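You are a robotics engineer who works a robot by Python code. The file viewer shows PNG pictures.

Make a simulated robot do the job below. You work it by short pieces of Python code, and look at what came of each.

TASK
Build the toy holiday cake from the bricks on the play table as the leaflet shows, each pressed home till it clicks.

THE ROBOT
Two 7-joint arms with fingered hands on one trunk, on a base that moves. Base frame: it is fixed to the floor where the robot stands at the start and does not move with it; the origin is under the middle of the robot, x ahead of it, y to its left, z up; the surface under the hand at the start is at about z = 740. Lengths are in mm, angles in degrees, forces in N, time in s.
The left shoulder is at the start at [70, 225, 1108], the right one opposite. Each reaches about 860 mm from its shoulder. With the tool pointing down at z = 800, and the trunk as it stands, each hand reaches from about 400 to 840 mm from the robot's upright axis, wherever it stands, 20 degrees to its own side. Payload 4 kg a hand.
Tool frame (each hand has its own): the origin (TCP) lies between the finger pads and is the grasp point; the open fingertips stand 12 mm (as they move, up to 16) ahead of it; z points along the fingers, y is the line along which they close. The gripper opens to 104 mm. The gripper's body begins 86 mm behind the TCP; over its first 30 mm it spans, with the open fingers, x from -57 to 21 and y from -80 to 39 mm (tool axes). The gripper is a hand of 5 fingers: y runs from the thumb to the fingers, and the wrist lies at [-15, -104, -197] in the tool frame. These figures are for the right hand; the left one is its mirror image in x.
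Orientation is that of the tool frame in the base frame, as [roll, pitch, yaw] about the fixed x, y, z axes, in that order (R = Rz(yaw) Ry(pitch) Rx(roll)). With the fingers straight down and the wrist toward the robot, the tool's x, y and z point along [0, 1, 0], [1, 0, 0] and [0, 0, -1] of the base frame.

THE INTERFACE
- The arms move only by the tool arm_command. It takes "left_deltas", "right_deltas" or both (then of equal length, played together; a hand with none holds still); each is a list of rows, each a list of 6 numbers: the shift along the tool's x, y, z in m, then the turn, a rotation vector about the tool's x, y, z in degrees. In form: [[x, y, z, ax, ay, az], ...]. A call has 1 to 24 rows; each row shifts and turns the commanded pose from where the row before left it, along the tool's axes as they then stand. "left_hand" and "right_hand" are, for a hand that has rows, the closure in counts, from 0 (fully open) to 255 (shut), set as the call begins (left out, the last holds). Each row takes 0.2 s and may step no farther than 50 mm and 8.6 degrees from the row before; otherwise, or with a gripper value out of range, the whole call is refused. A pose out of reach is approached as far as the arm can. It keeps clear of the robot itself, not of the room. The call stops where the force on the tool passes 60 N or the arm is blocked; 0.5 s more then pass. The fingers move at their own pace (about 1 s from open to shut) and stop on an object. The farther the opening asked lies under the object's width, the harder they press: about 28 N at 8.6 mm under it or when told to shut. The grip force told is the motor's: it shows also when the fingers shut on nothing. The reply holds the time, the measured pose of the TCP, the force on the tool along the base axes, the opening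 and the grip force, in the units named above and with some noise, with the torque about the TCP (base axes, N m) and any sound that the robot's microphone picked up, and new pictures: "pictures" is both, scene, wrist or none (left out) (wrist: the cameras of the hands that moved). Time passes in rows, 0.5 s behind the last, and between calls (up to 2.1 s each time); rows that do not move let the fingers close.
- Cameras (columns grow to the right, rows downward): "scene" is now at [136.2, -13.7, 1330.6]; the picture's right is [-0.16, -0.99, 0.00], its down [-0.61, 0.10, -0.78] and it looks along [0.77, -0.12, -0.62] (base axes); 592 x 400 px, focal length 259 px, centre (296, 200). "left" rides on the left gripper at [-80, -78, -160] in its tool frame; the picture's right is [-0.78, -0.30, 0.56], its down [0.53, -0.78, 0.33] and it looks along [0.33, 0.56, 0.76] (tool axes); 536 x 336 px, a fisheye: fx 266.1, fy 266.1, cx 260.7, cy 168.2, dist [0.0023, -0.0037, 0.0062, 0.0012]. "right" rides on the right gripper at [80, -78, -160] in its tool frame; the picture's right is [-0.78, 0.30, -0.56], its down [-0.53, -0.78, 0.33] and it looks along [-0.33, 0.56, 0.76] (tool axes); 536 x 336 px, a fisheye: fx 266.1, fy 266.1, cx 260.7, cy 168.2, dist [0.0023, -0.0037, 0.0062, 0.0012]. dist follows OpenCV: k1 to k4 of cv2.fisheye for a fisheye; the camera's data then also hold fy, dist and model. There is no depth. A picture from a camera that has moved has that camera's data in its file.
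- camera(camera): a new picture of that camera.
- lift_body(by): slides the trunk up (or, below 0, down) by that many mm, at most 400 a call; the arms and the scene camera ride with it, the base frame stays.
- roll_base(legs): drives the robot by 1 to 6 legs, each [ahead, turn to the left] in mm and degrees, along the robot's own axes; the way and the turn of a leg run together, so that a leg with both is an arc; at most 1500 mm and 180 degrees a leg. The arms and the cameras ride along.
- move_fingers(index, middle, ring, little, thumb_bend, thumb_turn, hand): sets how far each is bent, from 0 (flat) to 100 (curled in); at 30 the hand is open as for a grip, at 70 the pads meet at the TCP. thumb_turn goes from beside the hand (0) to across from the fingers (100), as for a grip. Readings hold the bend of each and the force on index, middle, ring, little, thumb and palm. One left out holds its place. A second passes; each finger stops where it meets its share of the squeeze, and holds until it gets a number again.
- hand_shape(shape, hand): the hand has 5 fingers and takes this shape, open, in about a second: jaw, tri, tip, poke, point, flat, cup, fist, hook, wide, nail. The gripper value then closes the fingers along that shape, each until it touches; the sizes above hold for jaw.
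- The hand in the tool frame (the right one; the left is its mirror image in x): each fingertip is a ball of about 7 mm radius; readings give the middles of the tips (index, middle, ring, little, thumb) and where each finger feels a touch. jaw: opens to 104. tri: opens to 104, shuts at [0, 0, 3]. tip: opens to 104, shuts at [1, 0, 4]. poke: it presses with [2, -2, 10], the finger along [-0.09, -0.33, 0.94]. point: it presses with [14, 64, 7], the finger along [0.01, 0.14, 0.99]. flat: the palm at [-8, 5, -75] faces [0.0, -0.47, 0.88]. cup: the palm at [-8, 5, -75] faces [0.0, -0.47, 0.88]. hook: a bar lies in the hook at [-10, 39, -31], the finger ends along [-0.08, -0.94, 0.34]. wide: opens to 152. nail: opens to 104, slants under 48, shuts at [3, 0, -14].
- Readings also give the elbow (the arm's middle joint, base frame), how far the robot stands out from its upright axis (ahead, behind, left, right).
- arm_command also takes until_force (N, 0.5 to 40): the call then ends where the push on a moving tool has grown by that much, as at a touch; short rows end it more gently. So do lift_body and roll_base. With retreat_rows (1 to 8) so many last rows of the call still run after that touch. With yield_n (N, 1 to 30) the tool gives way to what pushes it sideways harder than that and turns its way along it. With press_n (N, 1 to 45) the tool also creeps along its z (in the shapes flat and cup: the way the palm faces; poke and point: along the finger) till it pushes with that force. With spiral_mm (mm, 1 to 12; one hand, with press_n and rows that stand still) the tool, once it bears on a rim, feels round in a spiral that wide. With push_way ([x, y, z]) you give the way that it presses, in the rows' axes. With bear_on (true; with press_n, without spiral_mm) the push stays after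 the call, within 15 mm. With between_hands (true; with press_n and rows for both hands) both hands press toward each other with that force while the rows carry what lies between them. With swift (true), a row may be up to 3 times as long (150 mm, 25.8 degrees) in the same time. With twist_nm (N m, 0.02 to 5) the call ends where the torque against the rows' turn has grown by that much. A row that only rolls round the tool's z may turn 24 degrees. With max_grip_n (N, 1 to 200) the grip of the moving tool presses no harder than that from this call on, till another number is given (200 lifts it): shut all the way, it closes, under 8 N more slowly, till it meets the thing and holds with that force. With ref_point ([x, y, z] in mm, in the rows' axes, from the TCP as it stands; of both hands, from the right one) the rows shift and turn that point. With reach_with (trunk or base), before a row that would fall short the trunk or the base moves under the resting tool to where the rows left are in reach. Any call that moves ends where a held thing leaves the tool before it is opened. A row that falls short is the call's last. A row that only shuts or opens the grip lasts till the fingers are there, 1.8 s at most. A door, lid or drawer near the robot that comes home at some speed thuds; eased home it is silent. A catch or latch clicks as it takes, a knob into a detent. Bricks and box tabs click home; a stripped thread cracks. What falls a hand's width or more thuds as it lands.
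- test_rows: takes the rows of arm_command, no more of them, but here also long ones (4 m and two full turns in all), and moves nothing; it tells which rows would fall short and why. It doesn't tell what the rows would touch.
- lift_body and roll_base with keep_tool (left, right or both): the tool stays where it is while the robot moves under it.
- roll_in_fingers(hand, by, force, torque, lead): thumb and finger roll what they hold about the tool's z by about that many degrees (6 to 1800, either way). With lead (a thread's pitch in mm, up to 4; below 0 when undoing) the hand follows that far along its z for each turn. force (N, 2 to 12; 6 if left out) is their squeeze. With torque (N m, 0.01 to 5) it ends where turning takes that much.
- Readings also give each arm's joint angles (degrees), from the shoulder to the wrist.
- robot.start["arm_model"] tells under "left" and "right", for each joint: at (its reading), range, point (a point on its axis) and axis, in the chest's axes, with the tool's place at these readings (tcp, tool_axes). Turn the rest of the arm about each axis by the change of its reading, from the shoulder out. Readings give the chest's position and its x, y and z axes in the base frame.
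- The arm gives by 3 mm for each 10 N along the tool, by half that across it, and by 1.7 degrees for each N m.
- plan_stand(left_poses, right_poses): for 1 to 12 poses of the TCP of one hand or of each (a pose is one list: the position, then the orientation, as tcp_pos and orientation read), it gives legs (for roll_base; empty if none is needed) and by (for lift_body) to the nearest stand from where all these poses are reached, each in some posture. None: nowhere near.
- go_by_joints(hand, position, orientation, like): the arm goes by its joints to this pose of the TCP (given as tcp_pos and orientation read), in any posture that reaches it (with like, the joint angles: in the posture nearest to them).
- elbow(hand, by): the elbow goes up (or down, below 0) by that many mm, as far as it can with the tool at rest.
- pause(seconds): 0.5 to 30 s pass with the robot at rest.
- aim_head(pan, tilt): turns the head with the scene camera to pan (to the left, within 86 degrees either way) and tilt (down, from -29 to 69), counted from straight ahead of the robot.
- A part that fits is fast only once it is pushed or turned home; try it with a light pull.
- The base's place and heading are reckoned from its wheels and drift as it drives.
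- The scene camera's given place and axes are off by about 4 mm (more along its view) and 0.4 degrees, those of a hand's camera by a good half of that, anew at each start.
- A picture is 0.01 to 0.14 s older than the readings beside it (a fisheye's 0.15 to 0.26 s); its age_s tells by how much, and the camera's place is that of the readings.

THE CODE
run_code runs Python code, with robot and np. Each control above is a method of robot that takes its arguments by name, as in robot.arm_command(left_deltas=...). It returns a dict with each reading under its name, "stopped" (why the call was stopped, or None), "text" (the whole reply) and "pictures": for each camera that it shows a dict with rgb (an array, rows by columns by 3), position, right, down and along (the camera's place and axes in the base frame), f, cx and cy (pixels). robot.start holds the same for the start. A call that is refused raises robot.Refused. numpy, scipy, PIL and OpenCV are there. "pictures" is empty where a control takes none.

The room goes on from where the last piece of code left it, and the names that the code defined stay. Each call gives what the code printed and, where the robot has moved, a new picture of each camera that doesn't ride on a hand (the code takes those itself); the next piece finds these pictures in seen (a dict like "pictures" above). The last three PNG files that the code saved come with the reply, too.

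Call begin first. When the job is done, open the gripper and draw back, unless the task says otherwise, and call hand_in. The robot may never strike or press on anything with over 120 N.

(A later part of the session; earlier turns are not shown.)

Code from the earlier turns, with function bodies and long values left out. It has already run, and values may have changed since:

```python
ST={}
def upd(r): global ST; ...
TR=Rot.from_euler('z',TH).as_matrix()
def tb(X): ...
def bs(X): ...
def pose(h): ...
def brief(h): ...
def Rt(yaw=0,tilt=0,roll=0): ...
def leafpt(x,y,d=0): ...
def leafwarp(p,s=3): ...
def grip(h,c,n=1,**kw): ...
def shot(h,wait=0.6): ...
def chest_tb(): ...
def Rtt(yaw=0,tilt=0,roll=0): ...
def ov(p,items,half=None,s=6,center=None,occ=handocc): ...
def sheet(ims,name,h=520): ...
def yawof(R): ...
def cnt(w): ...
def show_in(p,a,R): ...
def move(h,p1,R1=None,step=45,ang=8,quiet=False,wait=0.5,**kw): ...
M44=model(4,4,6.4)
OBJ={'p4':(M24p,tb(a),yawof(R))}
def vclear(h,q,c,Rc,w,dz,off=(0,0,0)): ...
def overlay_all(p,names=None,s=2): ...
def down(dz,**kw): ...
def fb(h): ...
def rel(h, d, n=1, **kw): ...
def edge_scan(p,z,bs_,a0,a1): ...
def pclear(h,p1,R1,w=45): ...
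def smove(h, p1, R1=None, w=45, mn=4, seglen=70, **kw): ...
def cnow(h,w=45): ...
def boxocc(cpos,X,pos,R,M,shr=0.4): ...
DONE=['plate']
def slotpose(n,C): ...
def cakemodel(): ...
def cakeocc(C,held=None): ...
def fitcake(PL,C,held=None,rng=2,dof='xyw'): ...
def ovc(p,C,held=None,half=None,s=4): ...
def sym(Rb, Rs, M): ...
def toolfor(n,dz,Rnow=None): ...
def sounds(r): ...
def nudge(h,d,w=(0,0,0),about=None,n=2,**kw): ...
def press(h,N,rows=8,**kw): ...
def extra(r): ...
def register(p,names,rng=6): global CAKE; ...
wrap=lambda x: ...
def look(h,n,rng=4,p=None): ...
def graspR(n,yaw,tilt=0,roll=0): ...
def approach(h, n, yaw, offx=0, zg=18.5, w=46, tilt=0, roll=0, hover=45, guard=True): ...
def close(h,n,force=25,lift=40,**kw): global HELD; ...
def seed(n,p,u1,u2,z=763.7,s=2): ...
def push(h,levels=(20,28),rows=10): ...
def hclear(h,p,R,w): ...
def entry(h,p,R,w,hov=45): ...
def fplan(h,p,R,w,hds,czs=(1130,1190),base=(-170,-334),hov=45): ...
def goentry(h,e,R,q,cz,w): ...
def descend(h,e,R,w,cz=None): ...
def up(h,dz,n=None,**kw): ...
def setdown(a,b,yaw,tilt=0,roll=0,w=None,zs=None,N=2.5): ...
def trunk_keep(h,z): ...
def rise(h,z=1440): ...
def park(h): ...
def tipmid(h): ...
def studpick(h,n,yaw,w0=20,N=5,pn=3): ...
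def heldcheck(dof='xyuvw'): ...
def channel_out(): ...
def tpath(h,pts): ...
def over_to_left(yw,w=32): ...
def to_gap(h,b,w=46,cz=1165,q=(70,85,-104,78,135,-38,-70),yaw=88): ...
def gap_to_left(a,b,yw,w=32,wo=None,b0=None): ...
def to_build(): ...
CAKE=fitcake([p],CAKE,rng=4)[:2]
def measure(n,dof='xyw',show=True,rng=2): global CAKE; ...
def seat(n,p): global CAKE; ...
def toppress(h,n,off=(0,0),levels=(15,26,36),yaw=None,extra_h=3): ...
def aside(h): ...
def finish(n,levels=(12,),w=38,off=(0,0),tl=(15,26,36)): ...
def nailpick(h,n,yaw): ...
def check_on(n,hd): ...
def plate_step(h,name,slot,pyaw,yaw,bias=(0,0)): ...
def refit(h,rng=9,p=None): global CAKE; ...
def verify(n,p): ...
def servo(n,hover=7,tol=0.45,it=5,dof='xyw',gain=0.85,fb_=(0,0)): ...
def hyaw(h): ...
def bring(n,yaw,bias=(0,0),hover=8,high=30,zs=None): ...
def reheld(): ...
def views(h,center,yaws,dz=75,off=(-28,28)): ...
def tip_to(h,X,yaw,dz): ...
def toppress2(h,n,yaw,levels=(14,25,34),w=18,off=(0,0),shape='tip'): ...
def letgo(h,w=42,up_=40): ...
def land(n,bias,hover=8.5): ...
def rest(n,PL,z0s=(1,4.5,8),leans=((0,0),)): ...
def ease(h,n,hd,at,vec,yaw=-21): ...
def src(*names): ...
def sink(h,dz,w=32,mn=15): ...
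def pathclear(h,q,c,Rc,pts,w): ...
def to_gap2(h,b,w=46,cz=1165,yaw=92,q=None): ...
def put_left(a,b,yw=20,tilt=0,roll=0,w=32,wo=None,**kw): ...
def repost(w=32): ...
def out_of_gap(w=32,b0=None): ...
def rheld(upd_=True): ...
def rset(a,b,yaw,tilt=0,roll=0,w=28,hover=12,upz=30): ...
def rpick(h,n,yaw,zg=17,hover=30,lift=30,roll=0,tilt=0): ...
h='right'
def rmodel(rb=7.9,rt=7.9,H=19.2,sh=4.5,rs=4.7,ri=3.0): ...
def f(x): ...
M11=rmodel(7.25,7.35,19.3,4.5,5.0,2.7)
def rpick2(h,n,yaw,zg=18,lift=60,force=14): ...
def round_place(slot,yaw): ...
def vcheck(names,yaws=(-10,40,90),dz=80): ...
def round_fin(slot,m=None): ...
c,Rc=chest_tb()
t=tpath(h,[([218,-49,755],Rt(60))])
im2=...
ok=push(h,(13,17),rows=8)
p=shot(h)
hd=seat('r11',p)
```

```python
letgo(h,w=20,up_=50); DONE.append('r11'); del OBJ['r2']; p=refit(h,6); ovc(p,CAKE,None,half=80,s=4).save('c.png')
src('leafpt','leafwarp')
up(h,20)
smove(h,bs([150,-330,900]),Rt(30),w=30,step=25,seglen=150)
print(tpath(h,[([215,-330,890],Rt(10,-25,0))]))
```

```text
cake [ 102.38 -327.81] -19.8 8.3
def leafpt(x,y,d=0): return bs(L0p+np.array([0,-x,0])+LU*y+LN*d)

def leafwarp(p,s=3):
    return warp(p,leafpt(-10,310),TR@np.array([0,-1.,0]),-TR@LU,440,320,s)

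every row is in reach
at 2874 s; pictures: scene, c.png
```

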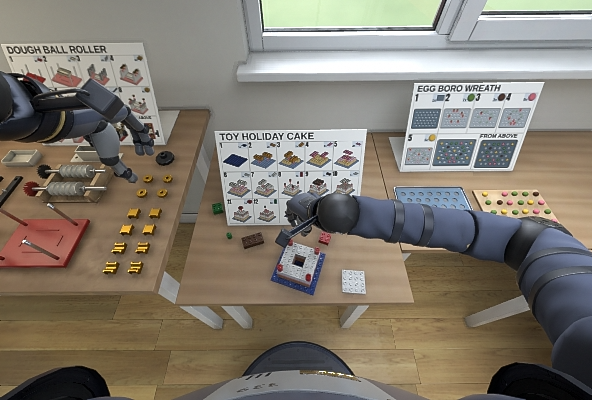

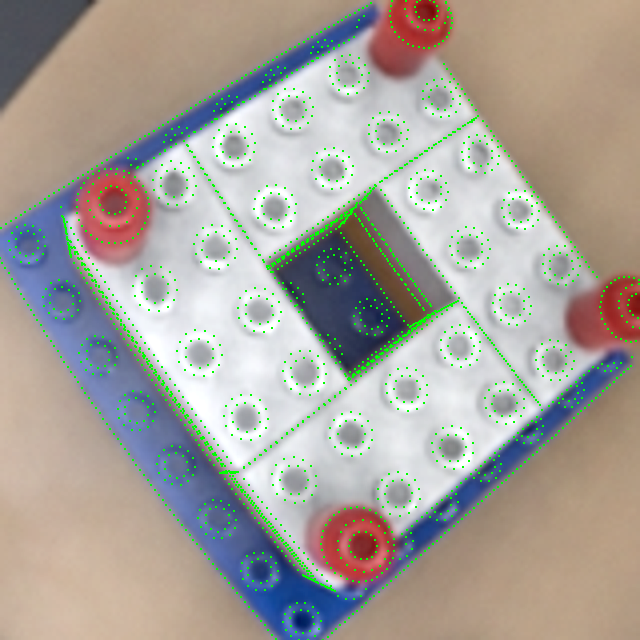

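```python
outs=[]
for (x,y) in ((85,60),(300,110)):
    Rg=Rt(5,-18,0); cp=leafpt(x,y,215) if (leafpt(x,y,215)[2]>leafpt(x,y,0)[2]) else leafpt(x,y,-215)
    P=cp-Rg@np.array([80,-78,-160.]); P[2]=max(P[2],850); P=P+TR@[0,-15,0]
    print(tb(P),hclear(h,tb(P),TR.T@Rg,30))
    smove(h,P,Rg,w=30,step=25,seglen=150,mn=15); q=shot(h); outs.append(leafwarp(q,s=3))
from PIL import Image
def toim(o): return o if isinstance(o,Image.Image) else Image.fromarray(np.clip(o,0,255).astype(np.uint8))
A,B=toim(outs[0]),toim(outs[1]); print(A.size)
A.crop((20,400,820,950)).resize((1200,825),Image.BICUBIC).save('a.png'); B.crop((520,380,1320,950)).resize((1200,855),Image.BICUBIC).save('b.png')
```

```text
[ 218.94 -270.92  850.  ] (53.6, 'leaf', 6)
[ 243.94 -485.92  850.  ] (31.9, 'leaf', 6)
(1320, 960)
at 2882 s; pictures: scene, a.png, b.png
```

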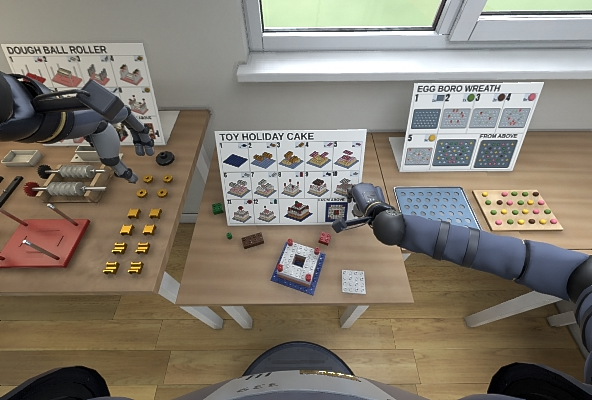

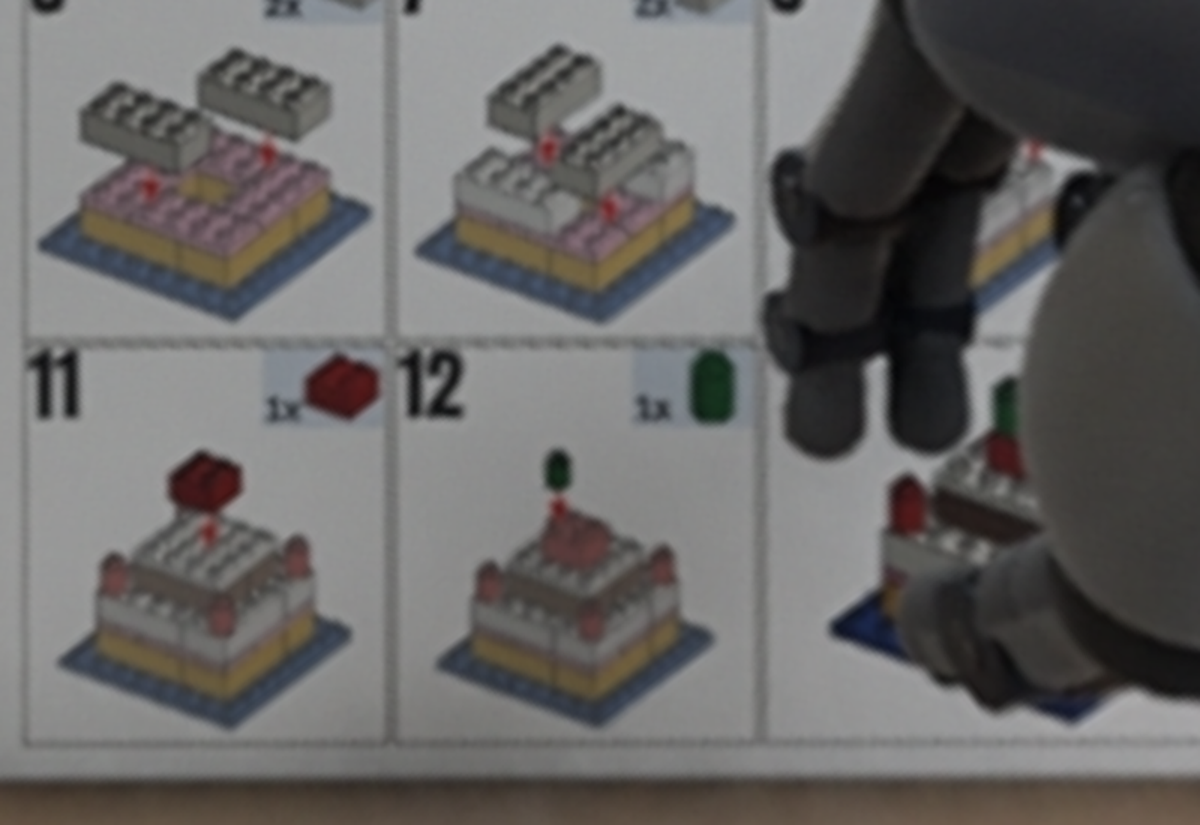

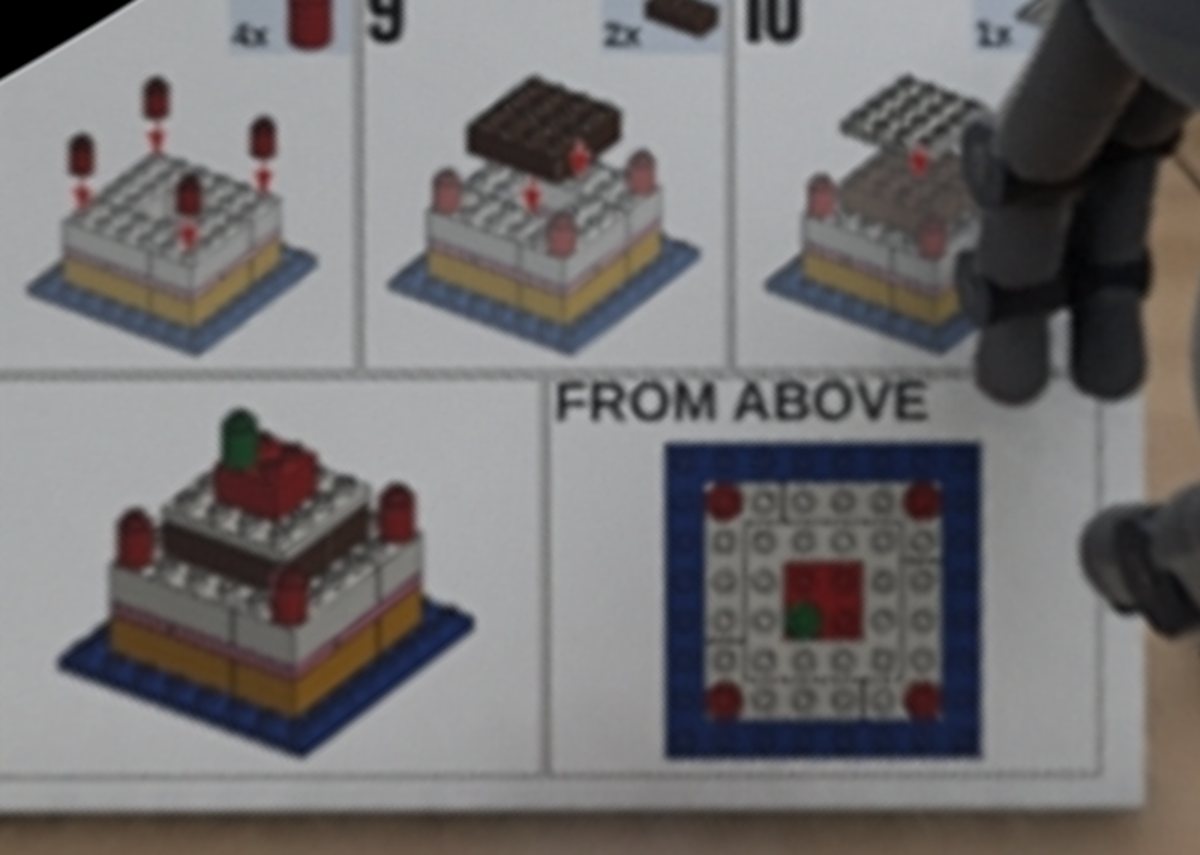

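```python
smove(h,bs([160,-400,900]),Rt(15),w=46,step=25,seglen=150); grip(h,cnt(46),2,max_grip_n=25)
print(tpath(h,[([175,-200,870],Rt(19)),([186,-186,757],Rt(19))]))
smove(h,bs([175,-200,870]),Rt(19),w=46,step=25,seglen=150)
approach(h,'b1',19); ims=close(h,'b1',lift=100); reheld()
m=bring('bA',70); sheet([ims[1],m['im']],'a.png',560)
```

```text
every row is in reach
b1 [ 186.   -185.12] -71.5 moved [0.29 0.79] sc 5.6
b1 [ 186.1  -185.49] -71.6 moved [ 0.1  -0.37] sc 5.1
b1 [ 186.7  -184.87] -71.5 moved [0.61 0.62] sc 4.9
in hand [ 0.53  0.15 17.31] tilt x,y [0.01 0.14] yaw 0.29
right tb=[ 186.41 -185.66  757.6 ] o=[179.9   0.  124.3] F=[-0.2 -0.4  0.5] w=23.2 g=25.0 
    [[9.1, 20.4, 4.1], [-7.5, 20.1, 4.1], [-25.1, -5.6, -63.4], [-36.3, -7.1, -68.9], [-0.1, -19.9, 2.6]] [11.7, 12.5, 0.1, 0.0, 24.4, 0.1] [[9.1, 15.8, 4.0], [-8.5, 15.6, 3.9], None, None, [-0.3, -15.3, 3.2]]
b1 [ 185.92 -184.92] -72.1 moved [-0.78 -0.04] sc 4.8
in hand [ 0.59 -0.83 17.21] tilt x,y [0.01 0.14] yaw 0.88
in hand [ 0.37 -0.9  17.21] tilt x,y [1.45 0.41] yaw 2.8
w 23.1 g 25.0 sc 7.352296384729931
in hand [ 0.46 -0.98 17.21] tilt x,y [1.18 0.35] yaw 2.92
bA: go [ -0.52  -0.05 -29.43] turn -0.3 sc 6.7 7.2 cake [ 102.98 -327.5 ] -19.6
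bA: go [ 0.22 -1.1  -8.08] turn -0.7 sc 6.2 6.9 cake [ 102.04 -327.75] -19.7
bA: go [-0.74  0.49 -8.29] turn -1.1 sc 6.4 7.0 cake [ 102.6 -327.4] -19.8
bA: go [-0.31  0.15 -7.92] turn -0.1 sc 6.6 7.1 cake [ 102.53 -326.97] -19.6
at 2916 s; pictures: scene, a.png
```

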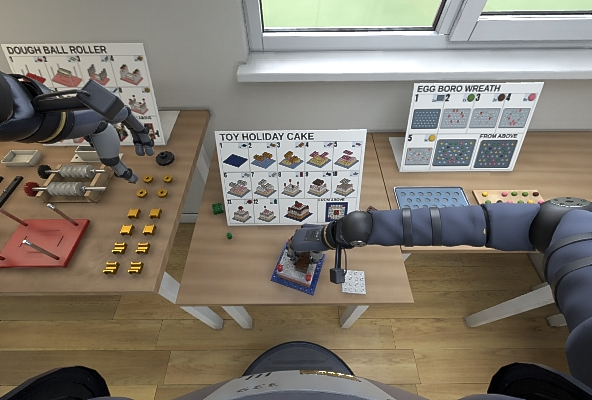

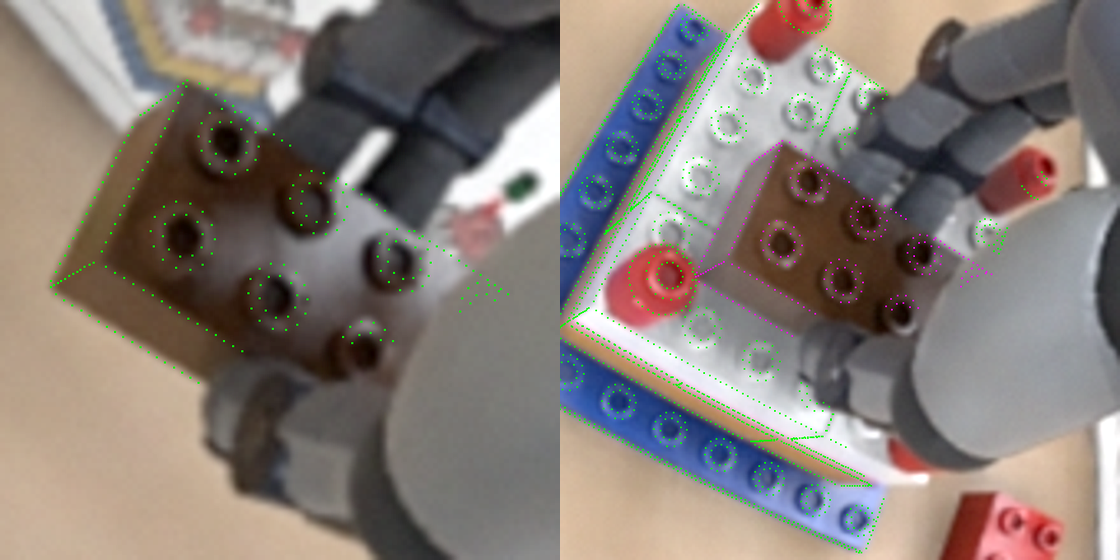

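```python
r=nudge(h,[0,0,-10],n=10,until_force=3); m=measure('bA')
if np.linalg.norm(m['d'][:2])>1.0: nudge(h,m['d']*[0.85,0.85,0]+[0,0,0.4],n=3); m=measure('bA')
ok=push(h,(12,20,28)); p=shot(h); hd=seat('bA',p); ims=[ovc(p,CAKE,hd,half=70,s=4)]; fb(h); print(ok)
letgo(h,w=38,up_=45); p=refit(h,6); hd=seat('bA',p); ims.append(ovc(p,CAKE,hd,half=70,s=4)); sheet(ims,'a.png',520)
```

```text
STOP stopped in row 6 (right hand): the force on the tool changed by as much as was asked; the commanded pose now l
bA: go [ 0.11  0.45 -3.63] turn 0.5 sc 6.3 6.9 cake [ 102.19 -326.49] -19.3
12 [] z 810.1 [-0.5, -3.3, 12.7] [11.8, 12.5, 0.0, 0.0, 27.1, 0.1]
20 ['heard: click'] z 807.5 [0.2, -4.5, 21.5] [11.5, 12.9, 0.0, 0.0, 33.3, 0.0]
bA height -0.2 lean (cake axes) [-0.16 -0.33] 6.3
right tb=[  97.22 -341.35  807.5 ] o=[179.4  -0.8 177.3] F=[ 0.5 -4.2 19.8] w=23.0 g=24.8 
    [[8.6, 19.0, 4.5], [-8.1, 18.7, 3.5], [-25.3, -4.4, -65.5], [-37.3, -4.7, -69.7], [0.2, -20.7, 3.6]] [11.6, 12.8, 0.0, 0.1, 33.1, 0.0] [[9.1, 14.8, 3.0], [-8.3, 14.9, 3.4], None, None, [0.1, -17.7, 4.4]]
True
cake [ 101.8  -327.82] -18.9 6.6
bA height -0.6 lean (cake axes) [0.88 0.46] 7.2
at 2930 s; pictures: scene, a.png
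```

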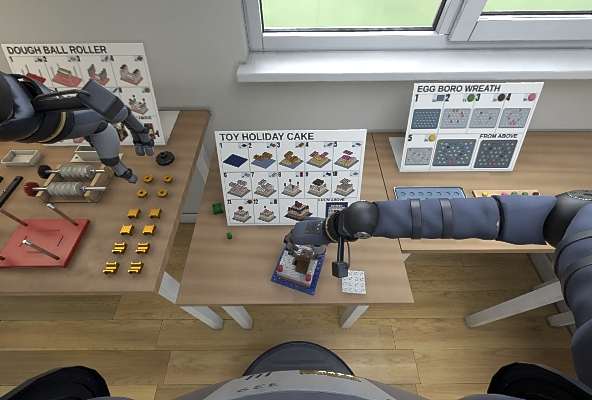

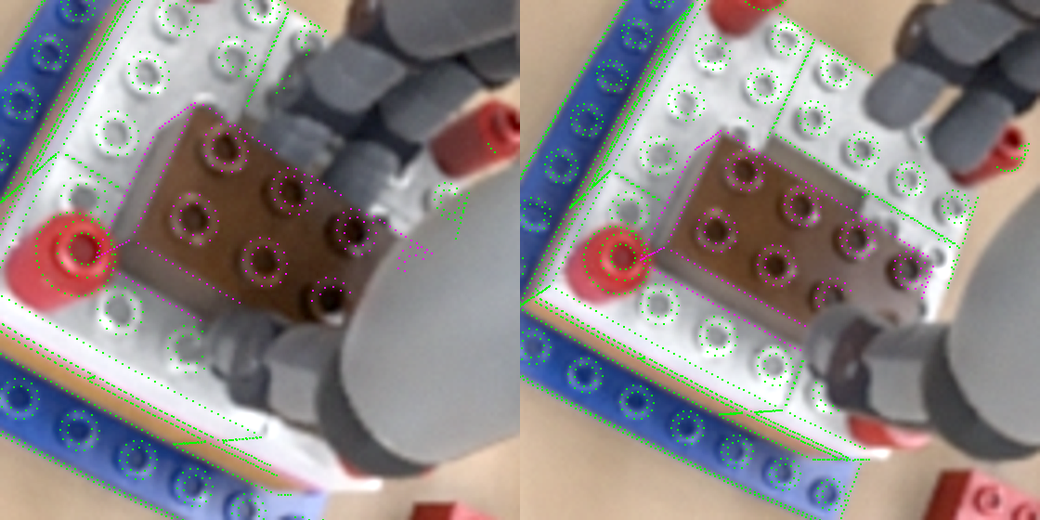

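```python
DONE.append('bA'); del OBJ['b1']; up(h,30)
upd(robot.hand_shape(shape='tip',hand=h)); grip(h,cnt(76),2,max_grip_n=20)
x=OBJ['b2'][1]; print(hclear(h,x+[0,0,18],Rtt(51),76),tpath(h,[([200,-560,880],Rt(51)),(x+[0,0,63],Rt(51)),(x+[0,0,17],Rt(51))]))
smove(h,bs([200,-560,880]),Rt(51),w=76,step=25,seglen=150)
approach(h,'b2',51,w=76,zg=18); ims=close(h,'b2',force=20,lift=40); sheet(ims,'a.png',480); print(cnow(h,64))
```

```text
(11.7, 'leaf', 4) every row is in reach
Traceback (most recent call last):
  File "code212", line 5, in <module>
    approach(h,'b2',51,w=76,zg=18); ims=close(h,'b2',force=20,lift=40); sheet(ims,'a.png',480); print(cnow(h,64))
    ~~~~~~~~^^^^^^^^^^^^^^^^^^^^^^
  File "code69", line 16, in approach
    smove(h,*tgt(zg+hover),w=w,step=25,**{h+'_hand':cnt(w)})
    ~~~~~^^^^^^^^^^^^^^^^^^^^^^^^^^^^^^^^^^^^^^^^^^^^^^^^^^^
  File "code49", line 17, in smove
    if cc[0]<mn: raise Abort(f'clearance {cc} at {tb(pt)}')
                 ^^^^^^^^^^^^^^^^^^^^^^^^^^^^^^^^^^^^^^^^^^
Abort: clearance (2.0, 'leaf', 2, np.float64(0.0)) at [ 273.55 -584.18  803.  ]
at 2939 s; pictures: scene
```

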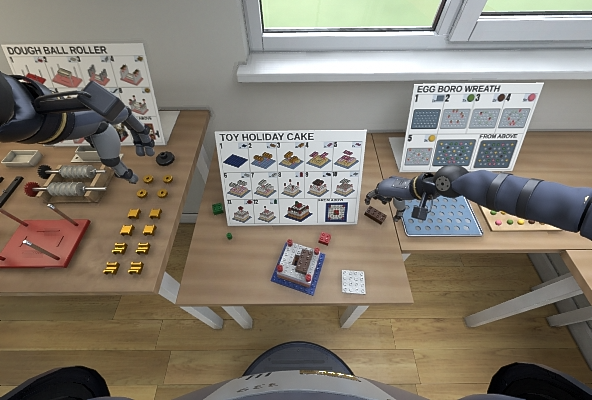

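```python
print(brief(h),cnow(h,76))
x=OBJ['b2'][1]
for hv in (45,35,28,20,10,0):
    print(hv,[ (db,hclear(h,x+[0,db,18+hv],Rtt(51),74)[0]) for db in (0,-8,-16)])
for yw in (-39,141): print(yw,hclear(h,x+[0,0,18],Rtt(yw),46),hclear(h,x+[0,0,63],Rtt(yw),46),tpath(h,[([230,-600,850],Rt((51+yw)/2)),(x+[0,0,63],Rt(yw)),(x+[0,0,17],Rt(yw))])[:60])
```

```text
right tb=[ 238.06 -571.3   841.1 ] o=[180.   -0.1 156.2] F=[ 1.1  0.4 -0.9] w=74.4 g=0.0 el=[ -44.81 -805.78 1193.4 ] q=[ 65.6  55.2 -98.9  87.2  95.4 -25.9 -28.8] stop=None (19.6, 'leaf', 6)
45 [(0, 2.4), (-8, 10.4), (-16, 18.4)]
35 [(0, 2.7), (-8, 10.6), (-16, 18.6)]
28 [(0, 3.9), (-8, 11.4), (-16, 19.1)]
20 [(0, 6.0), (-8, 12.8), (-16, 20.2)]
10 [(0, 9.4), (-8, 15.4), (-16, 22.2)]
0 [(0, 12.0), (-8, 18.6), (-16, 16.6)]
-39 (28.8, 'leaf', 10) (40.2, 'leaf', 9) every row is in reach
141 (-3.4, 'leaf', 16) (8.4, 'leaf', 16) right hand would fall short: row 4, 5 (row 4: the arm is str
at 2939 s; pictures: scene
```

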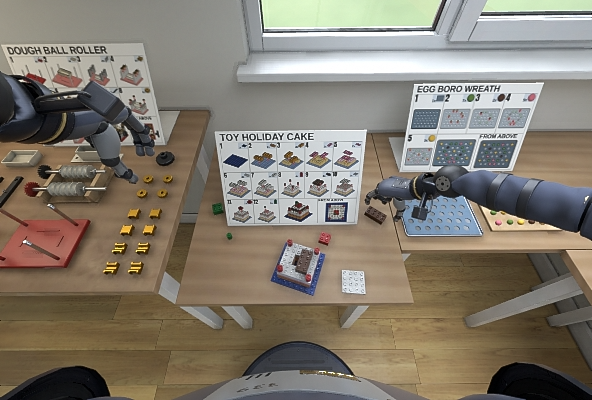

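```python
smove(h,bs([215,-595,850]),Rt(20),w=76,step=20); upd(robot.hand_shape(shape='tri',hand=h)); grip(h,cnt(46),2)
smove(h,bs([250,-590,830]),Rt(-39),w=46,step=20)
approach(h,'b2',-39); ims=close(h,'b2',lift=35)
im=setdown(165,-555,-45,zs=795)
up(h,30); upd(robot.hand_shape(shape='tip',hand=h)); grip(h,cnt(76),2,max_grip_n=20)
smove(h,bs([165,-555,830]),Rt(45),w=76,step=25)
approach(h,'b2',45,w=76,zg=18); ims=close(h,'b2',force=20,lift=40); sheet([im]+ims,'a.png',440); print(cnow(h,64))
```

```text
b2 [ 276.86 -581.35] -129.3 moved [3.31 2.83] sc 6.7
b2 [ 276.55 -579.82] -129.4 moved [-0.31  1.53] sc 5.6
b2 [ 276.48 -580.33] -129.3 moved [-0.06 -0.5 ] sc 5.7
in hand [-0.37  0.19 18.42] tilt x,y [0.4  0.05] yaw 0.09
right tb=[ 275.93 -580.69  758.4 ] o=[179.9  -0.4  66.3] F=[0.7 0.2 0.5] w=23.6 g=25.4 
    [[8.4, 18.8, 4.3], [-9.5, 20.2, 2.8], [-24.0, -6.6, -63.0], [-35.9, -7.2, -68.4], [-0.2, -21.3, 3.2]] [13.3, 10.7, 0.1, 0.0, 24.1, 0.1] [[8.0, 15.0, 4.3], [-9.0, 16.8, 2.8], None, None, [-0.3, -16.5, 2.9]]
b2 [ 274.2  -579.69] -126.8 moved [-2.29  0.64] sc 5.6
in hand [-1.32 -1.82 18.41] tilt x,y [0.4  0.05] yaw -2.45
in hand [-2.03 -2.14 18.4 ] tilt x,y [2.14 0.93] yaw -1.7
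w 23.6 g 25.2 sc 6.386813260982963
STOP stopped in row 8 (right hand): the force on the tool changed by as much as was asked; the commanded pose now l
down at [ 165.71 -553.77  758.3 ] expected z 758.4 [0.2, -0.4, 0.3]
b2 [ 164.4  -553.39] -133.1 moved [-0.6   1.61] sc 6.5
b2 [ 161.16 -556.89] -132.3 moved [-3.24 -3.5 ] sc 5.9
b2 [ 162.7  -556.16] -132.8 moved [1.54 0.73] sc 6.6
b2 [ 163.41 -554.62] -132.5 moved [0.7  1.54] sc 6.9
in hand [-0.92 -0.2  18.25] tilt x,y [ 0.39 -0.2 ] yaw 0.55
right tb=[ 162.79 -554.21  758.2 ] o=[-179.8   -0.4  153.5] F=[-0.6  0.  -0.9] w=55.8 g=19.6 
    [[0.9, 36.7, 4.4], [-8.9, -2.6, -56.3], [-24.8, -7.3, -62.5], [-35.9, -7.1, -68.6], [-1.0, -35.1, 3.3]] [19.3, 0.0, 0.0, 0.0, 19.4, 0.1] [[0.7, 33.2, 3.9], None, None, None, [0.0, -30.3, 2.5]]
b2 [ 163.71 -553.9 ] -131.7 moved [0.3  0.72] sc 6.8
in hand [-0.59  0.55 18.25] tilt x,y [ 0.39 -0.19] yaw -0.24
in hand [-0.23  0.17 18.26] tilt x,y [0.09 0.71] yaw 0.6
w 55.5 g 19.7 sc 7.543164911712142
(64.6, 'leaf', 6)
at 2992 s; pictures: scene, a.png
```

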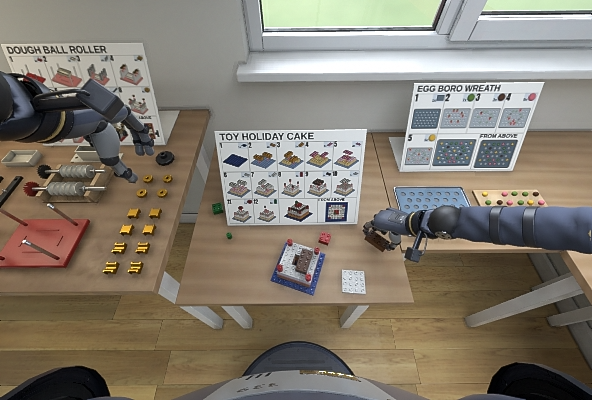

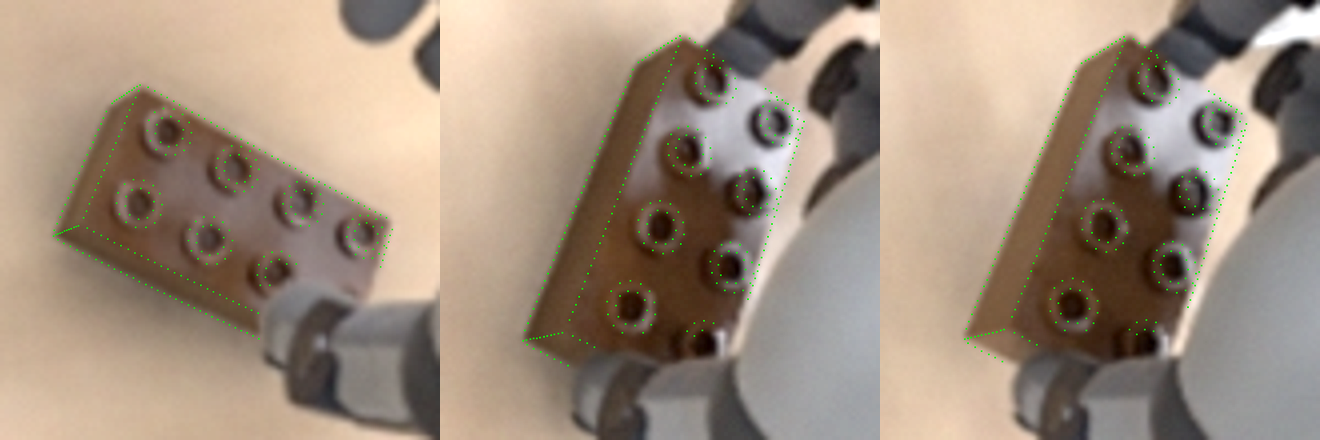

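```python
reheld(); move(h,pose(h)[0]+[0,0,85],step=20)
m=bring('bB',-19,bias=(0,1.4),high=32); sheet([m['im']],'a.png',560); fb(h)
```

```text
in hand [-0.23  0.15 18.26] tilt x,y [0.09 0.78] yaw 0.64
bB: go [  1.19   2.15 -30.93] turn -0.3 sc 6.6 6.5 cake [ 102.   -326.49] -19.1
bB: go [  0.58  -1.8  -30.98] turn -0.4 sc 6.9 6.7 cake [ 101.91 -325.81] -19.0
bB: go [ -0.76  -1.93 -29.76] turn 0.2 sc 6.8 6.6 cake [ 102.42 -325.2 ] -19.1
bB: go [ 0.67 -1.79 -9.46] turn 0.1 sc 6.5 7.0 cake [ 102.23 -324.88] -19.0
bB: go [-0.29 -0.07 -6.63] turn -0.1 sc 6.4 6.8 cake [ 102.33 -325.3 ] -19.0
right tb=[ 107.42 -310.66  815.9 ] o=[179.6  -0.5  86.8] F=[ 0.4 -0.2 -0.3] w=54.2 g=20.1 
    [[0.5, 37.2, 4.4], [-9.3, -3.8, -59.2], [-24.7, -3.8, -67.0], [-37.4, -6.0, -71.1], [0.6, -35.2, 3.9]] [19.5, 0.0, 0.1, 0.0, 19.5, 0.0] [[1.5, 32.6, 4.2], None, None, None, [0.5, -31.1, 3.9]]
at 3009 s; pictures: scene, a.png
```

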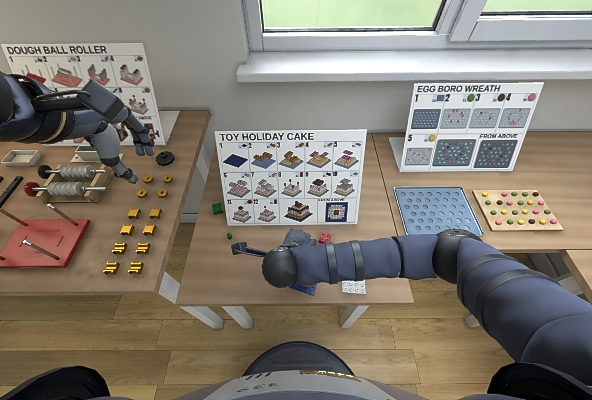

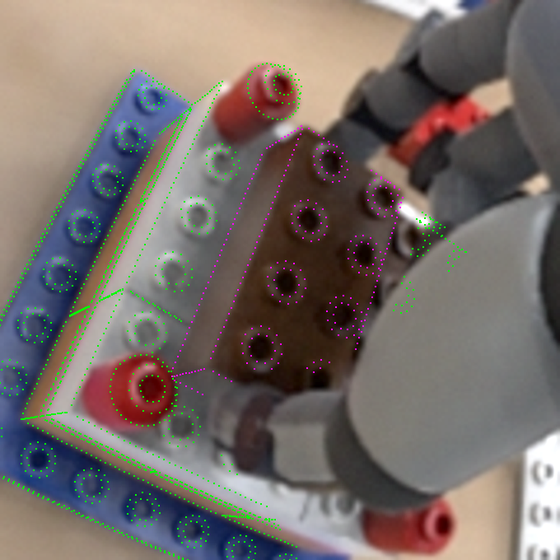

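```python
r=nudge(h,[0,0,-10],n=10,until_force=3); m=measure('bB')
if np.linalg.norm(m['d'][:2])>1.0: nudge(h,m['d']*[0.85,0.85,0]+[0,0,0.4],n=3); m=measure('bB')
ok=push(h,(10,18)); p=shot(h); hd=seat('bB',p); ims=[ovc(p,CAKE,hd,half=70,s=4)]; fb(h); print(ok)
letgo(h,w=70,up_=45); p=refit(h,6); hd=seat('bB',p); ims.append(ovc(p,CAKE,hd,half=70,s=4)); print(check_on('bB',hd)); sheet(ims,'a.png',520)
```

```text
STOP stopped in row 7 (right hand): the force on the tool changed by as much as was asked; the commanded pose now l
bB: go [ 0.24  0.09 -3.04] turn 0.1 sc 6.2 6.8 cake [ 103.24 -325.36] -19.2
10 [] z 810.4 [0.3, -0.2, 9.9] [20.0, 0.1, 0.0, 0.1, 20.0, 0.0]
18 [] z 807.0 [1.0, -1.3, 16.5] [20.8, 0.0, 0.0, 0.1, 20.2, 0.1]
bB height -0.6 lean (cake axes) [ 0.06 -0.89] 6.1
right tb=[ 109.3  -310.25  807.  ] o=[179.2  -0.6  86.8] F=[ 0.2 -1.3 16.3] w=53.8 g=20.1 
    [[0.0, 35.4, 3.5], [-9.3, -3.8, -59.2], [-24.7, -3.8, -67.0], [-37.4, -6.0, -71.1], [-0.1, -36.2, 1.7]] [20.6, 0.1, 0.0, 0.1, 20.3, 0.0] [[0.1, 31.6, 4.9], None, None, None, [0.4, -31.2, 2.4]]
False
cake [ 103.05 -326.2 ] -19.2 6.1
bB height -1.2 lean (cake axes) [ 0.19 -1.08] 5.9
rests off by [-1.87  1.12] -0.7 5.8
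False
at 3024 s; pictures: scene, a.png
```

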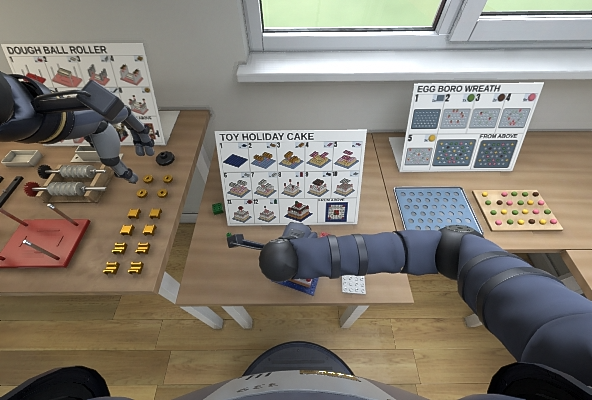

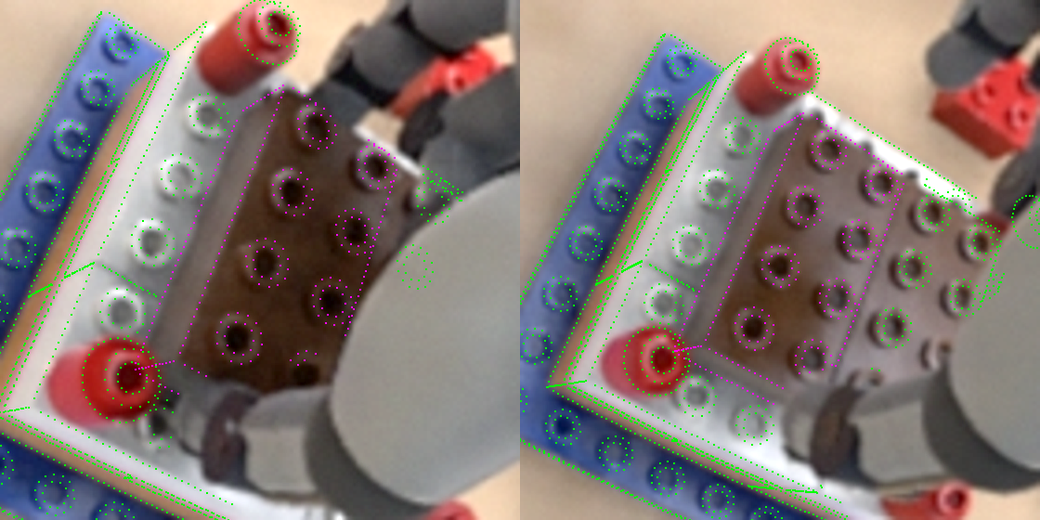

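```python
up(h,10); ok,im=toppress2('right','bB',-19,levels=(14,25,34)); print(ok); sheet([im],'a.png',520)
```

```text
STOP stopped in row 5 (right hand): the force on the tool changed by as much as was asked; the commanded pose now l
14 ['heard: click'] z 822.1 [1.9, -4.3, 14.0] [9.3, 0.0, 0.0, 0.1, 7.0, 0.0]
[0.0, 15.3, 4.3] [-0.9, -16.1, 3.2]
cake [ 101.71 -324.  ] -20.6 6.4
bB height -1.3 lean (cake axes) [ 1.77 -1.37] 5.9
True
at 3041 s; pictures: scene, a.png
```

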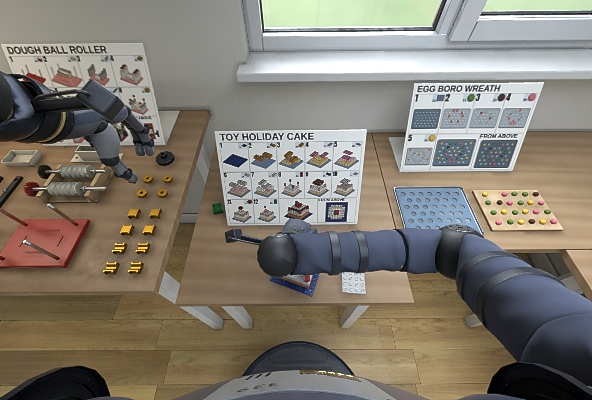

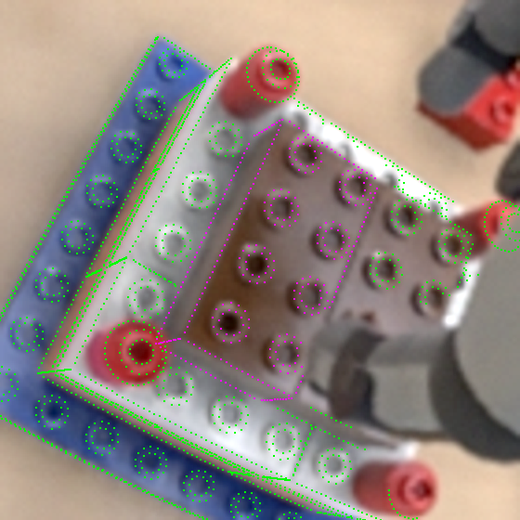

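```python
DONE.append('bB'); del OBJ['b2']; up(h,25)
move(h,bs([70,-470,880]),Rt(0),step=25)
ims=nailpick(h,'w44',-4); sheet(ims,'a.png',520)
```

```text
w44 [  58.81 -480.96] 85.2 moved [0.92 4.73] sc 8.2
w44 [  58.2  -479.92] 85.3 moved [-0.61  1.04] sc 7.2
w44 [  58.57 -479.17] 85.3 moved [0.37 0.76] sc 7.2
w44 [  57.35 -479.71] 85.1 moved [-1.22 -0.54] sc 7.1
STOP stopped in row 7 (right hand): the force on the tool changed by as much as was asked; the commanded pose now l
right tb=[  57.1 -483.4  742.9] o=[-179.8    0.   100.9] F=[-0.3  0.   3.4] w=19.5 g=0.0 
    [[3.3, 17.0, -13.1], [-9.1, -3.5, -46.9], [-25.5, -7.2, -55.0], [-36.1, -8.1, -61.1], [2.3, -17.7, -14.9]] [0.1, 0.0, 0.0, 0.0, 3.7, 0.0] [None, None, None, None, [7.7, -21.0, -7.5]]
w44 [  57.13 -480.68] 84.0 moved [-0.21 -0.97] sc 6.3
in hand [ 2.34 -0.87  2.59] tilt x,y [-0.07 -0.22] yaw 1.38
right tb=[  57.4  -483.79  742.3 ] o=[-179.8    0.   100.9] F=[-0.2 -0.1  0.7] w=0.0 g=4.4 
    [[3.9, 4.1, -14.8], [-8.5, -4.2, -50.5], [-24.9, -7.2, -57.7], [-35.5, -7.5, -63.4], [3.0, -8.0, -15.6]] [0.0, 0.0, 0.1, 0.0, 0.0, 0.1] None
w44 [  57.84 -478.06] 89.4 moved [0.71 2.63] sc 5.0
in hand [ 5.46 -0.57  2.22] tilt x,y [-0.09 -0.12] yaw -3.98
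STOP stopped in row 2 (right hand): the held thing left the tool; the commanded pose is now the measured one
in hand [ 3.45 -2.98  2.03] tilt x,y [12.08 15.32] yaw -2.2
0.0 [0.1, 0.0, 0.1, 0.1, 0.1, 0.0]
Traceback (most recent call last):
  File "code218", line 3, in <module>
    ims=nailpick(h,'w44',-4); sheet(ims,'a.png',520)
  File "code113", line 11, in nailpick
    if ST[h+'_grip_width']<11: raise Abort('not held')
                               ^^^^^^^^^^^^^^^^^^^^^^^
Abort: not held
at 3065 s; pictures: scene
```

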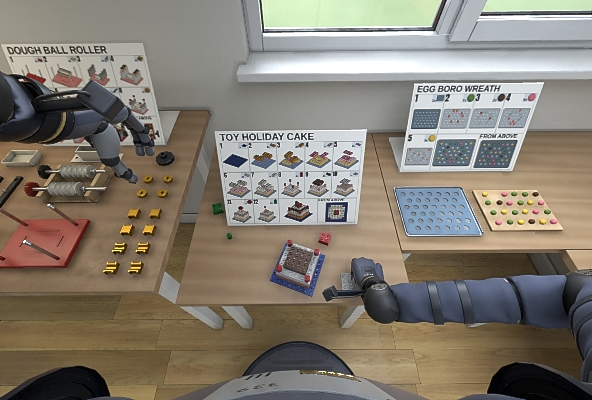

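```python
up(h,30); grip(h,cnt(20),3,max_grip_n=5); OBJ['w44']=(M44,np.array([57.5,-479.,740.]),86.)
p,a,R=look(h,'w44',rng=5); ims=[ov(p,[(M44,a,R)],half=70,s=4)]
move(h,bs([140,-560,775]),Rt(-4),step=20)
for w in (20,27):
    grip(h,cnt(w),3); move(h,bs([140,-560,745]),step=8)
    nudge(h,[0,0,-20],n=14,until_force=2); press(h,3,6); fb(h); p=shot(h)
    ims.append(ov(p,[(M11,p['pt']+[300,0,0],TR)],half=40,s=7,center=p['pt']+p['Rt']@[0,0,-10])); up(h,15)
sheet(ims,'a.png',520)
```

```text
w44 [  50.47 -477.95] 89.2 moved [-7.03  1.05] sc 8.4
STOP stopped in row 11 (right hand): the force on the tool changed by as much as was asked; the commanded pose now 
right tb=[ 138.88 -562.19  733.3 ] o=[179.9  -0.1 101.5] F=[1.8 1.2 3. ] w=19.7 g=0.0 
    [[1.9, 17.0, -12.9], [-8.5, -3.3, -46.6], [-24.8, -7.2, -55.1], [-35.5, -9.4, -62.4], [2.0, -18.4, -14.9]] [3.0, 0.0, 0.1, 0.1, 0.0, 0.0] [[5.7, 12.7, -6.2], None, None, None, None]
STOP stopped in row 11 (right hand): the force on the tool changed by as much as was asked; the commanded pose now 
right tb=[ 141.96 -559.31  733.4 ] o=[179.8   0.  101.4] F=[-0.5 -0.7  4.5] w=26.6 g=0.1 
    [[1.9, 20.0, -13.8], [-8.5, -3.3, -46.6], [-24.8, -7.2, -55.1], [-35.5, -9.4, -62.4], [1.7, -22.2, -15.4]] [4.8, 0.0, 0.1, 0.1, 0.1, 0.0] [[6.1, 16.1, -7.3], None, None, None, None]
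at 3087 s; pictures: scene, a.png
```

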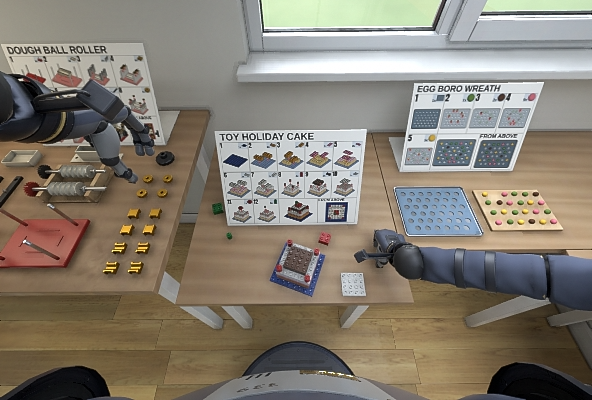

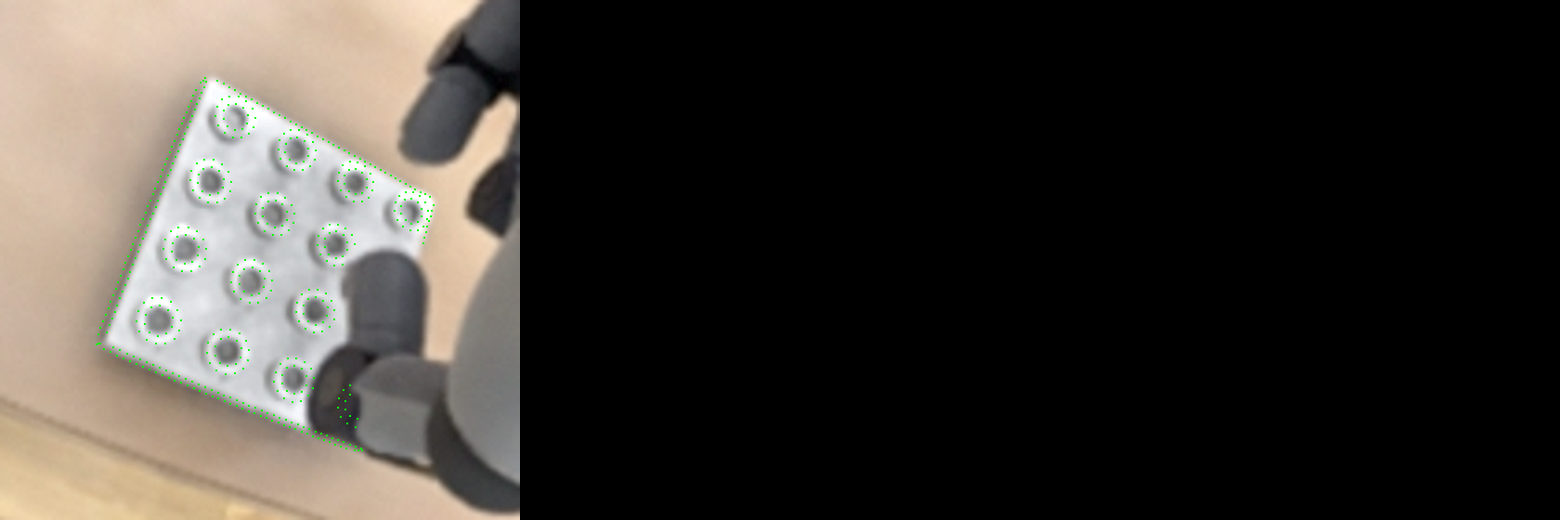

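```python
def diagpick(h,n,yaw,w0=27.5,N=5,pn=3,tilt=-2.5):
    grip(h,cnt(w0),3,max_grip_n=N); tm=np.array([2.0,-1.0,-7.0]); M=OBJ[n][0]
    def GR():
        y=OBJ[n][2]+45; return Rt(yaw+((y-yaw+45)%90-45),tilt)
    a=bs(OBJ[n][1]); zt=M['H']+4.5
    smove(h,a+[0,0,zt+35]-GR()@tm,GR(),step=15,w=30)
    p,a,R=look(h,n,rng=4); move(h,a+[0,0,zt+7]-GR()@tm,GR(),step=8)
    for i in range(4):
        p,a,R=look(h,n,rng=1.5); d=a+[0,0,zt+3]-(p['pt']+p['Rt']@tm); dw=wrap(yawof(GR())-yawof(p['Rt']))
        print('   d',d,round(dw,1))
        if np.linalg.norm(d[:2])<0.6 and i>0: break
        nudge(h,d*[0.85,0.85,1],[0,0,dw])
    nudge(h,[0,0,-10],n=10,until_force=2.0); press(h,pn,6); fb(h)
    p0,a,R=look(h,n,rng=1.5); show_in(p0,a,R)
    return ov(p0,[(M,a,R)],half=55,s=5)
move(h,pose(h)[0]+[0,0,30]); im=diagpick(h,'w44',44); sheet([im],'a.png',560)
```

```text
w44 [  50.66 -478.47] 88.9 moved [ 0.2  -0.52] sc 7.8
w44 [  49.94 -479.19] 89.2 moved [-0.73 -0.72] sc 6.8
   d [-1.21 -0.36 -3.6 ] 0.3
w44 [  50.2  -478.97] 89.2 moved [0.26 0.22] sc 6.5
   d [-0.6   0.03 -0.43] -0.1
w44 [  50.31 -478.95] 89.2 moved [0.11 0.03] sc 6.4
   d [-0.5   0.1  -0.43] -0.2
STOP stopped in row 6 (right hand): the force on the tool changed by as much as was asked; the commanded pose now l
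right tb=[  51.63 -479.9   743.2 ] o=[177.7   0.3 150. ] F=[-0.1 -0.4  3.7] w=27.8 g=0.0 
    [[2.1, 20.9, -14.7], [-8.5, -3.3, -46.6], [-24.8, -7.2, -55.1], [-35.5, -9.4, -62.4], [1.6, -21.3, -15.6]] [0.1, 0.0, 0.0, 0.1, 4.6, 0.0] [None, None, None, None, [2.7, -22.0, -7.9]]
w44 [  50.09 -478.65] 89.2 moved [-0.22  0.3 ] sc 6.2
in hand [ 1.34 -1.02  3.19] tilt x,y [-0.4   2.33] yaw -44.83
at 3102 s; pictures: scene, a.png
```

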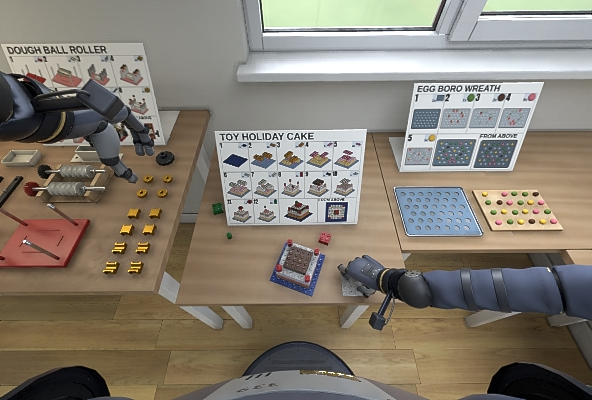

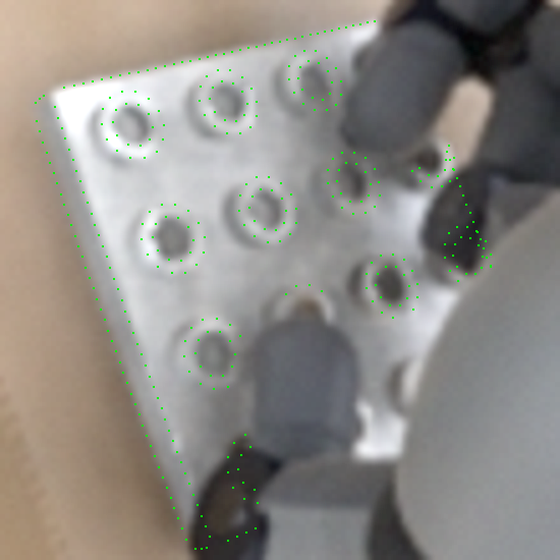

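```python
def diagpick(h,n,yaw,w0=27.5,N=5,pn=3,tilt=0,shift=22.6,diag=True):
    grip(h,cnt(w0),3,max_grip_n=N); tm=np.array([2.0,-0.8+shift,-7.0]); M=OBJ[n][0]
    def GR():
        y=OBJ[n][2]+(45 if diag else 0); return Rt(yaw+((y-yaw+45)%90-45),tilt)
    a=bs(OBJ[n][1]); zt=M['H']+4.5
    smove(h,a+[0,0,zt+25]-GR()@tm,GR(),step=15,w=30)
    p,a,R=look(h,n,rng=4); move(h,a+[0,0,zt+7]-GR()@tm,GR(),step=8)
    for i in range(4):
        p,a,R=look(h,n,rng=1.5); d=a+[0,0,zt+3]-(p['pt']+p['Rt']@tm); dw=wrap(yawof(GR())-yawof(p['Rt']))
        print('   d',d,round(dw,1))
        if np.linalg.norm(d[:2])<0.6 and i>0: break
        nudge(h,d*[0.85,0.85,1],[0,0,dw])
    nudge(h,[0,0,-10],n=10,until_force=2.0); press(h,pn,6); fb(h)
    p0,a,R=look(h,n,rng=1.5); show_in(p0,a,R)
    return ov(p0,[(M,a,R)],half=55,s=5)
up(h,18); im=diagpick(h,'w44',44); sheet([im],'a.png',560)
```

```text
w44 [  50.12 -478.31] 89.1 moved [0.03 0.34] sc 7.6
w44 [  50.39 -478.9 ] 89.1 moved [ 0.27 -0.59] sc 6.9
   d [ 0.98 -1.34 -4.23] -0.3
w44 [  50.41 -478.74] 89.3 moved [0.02 0.16] sc 6.2
   d [-0.57  0.6  -0.13] 0.4
w44 [  51.1  -478.61] 89.2 moved [0.69 0.13] sc 6.3
   d [ 1.39 -0.08 -1.05] -0.2
w44 [  51.44 -477.1 ] 89.3 moved [0.34 1.5 ] sc 6.3
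   d [-0.18  0.51 -0.6 ] -0.1
STOP stopped in row 8 (right hand): the force on the tool changed by as much as was asked; the commanded pose now l
right tb=[  37.02 -495.87  741.  ] o=[179.8   0.  149.9] F=[0.7 0.3 2.7] w=28.0 g=0.0 
    [[2.1, 20.9, -14.7], [-8.5, -3.3, -46.6], [-24.8, -7.2, -55.1], [-35.5, -9.4, -62.4], [1.6, -22.0, -14.8]] [2.7, 0.1, 0.0, 0.0, 0.2, 0.0] [[1.2, 25.4, -8.7], None, None, None, None]
w44 [  49.89 -479.09] 88.8 moved [-1.55 -1.99] sc 6.4
in hand [ 2.92 21.05  1.02] tilt x,y [0.03 0.14] yaw -44.5
at 3116 s; pictures: scene, a.png
```

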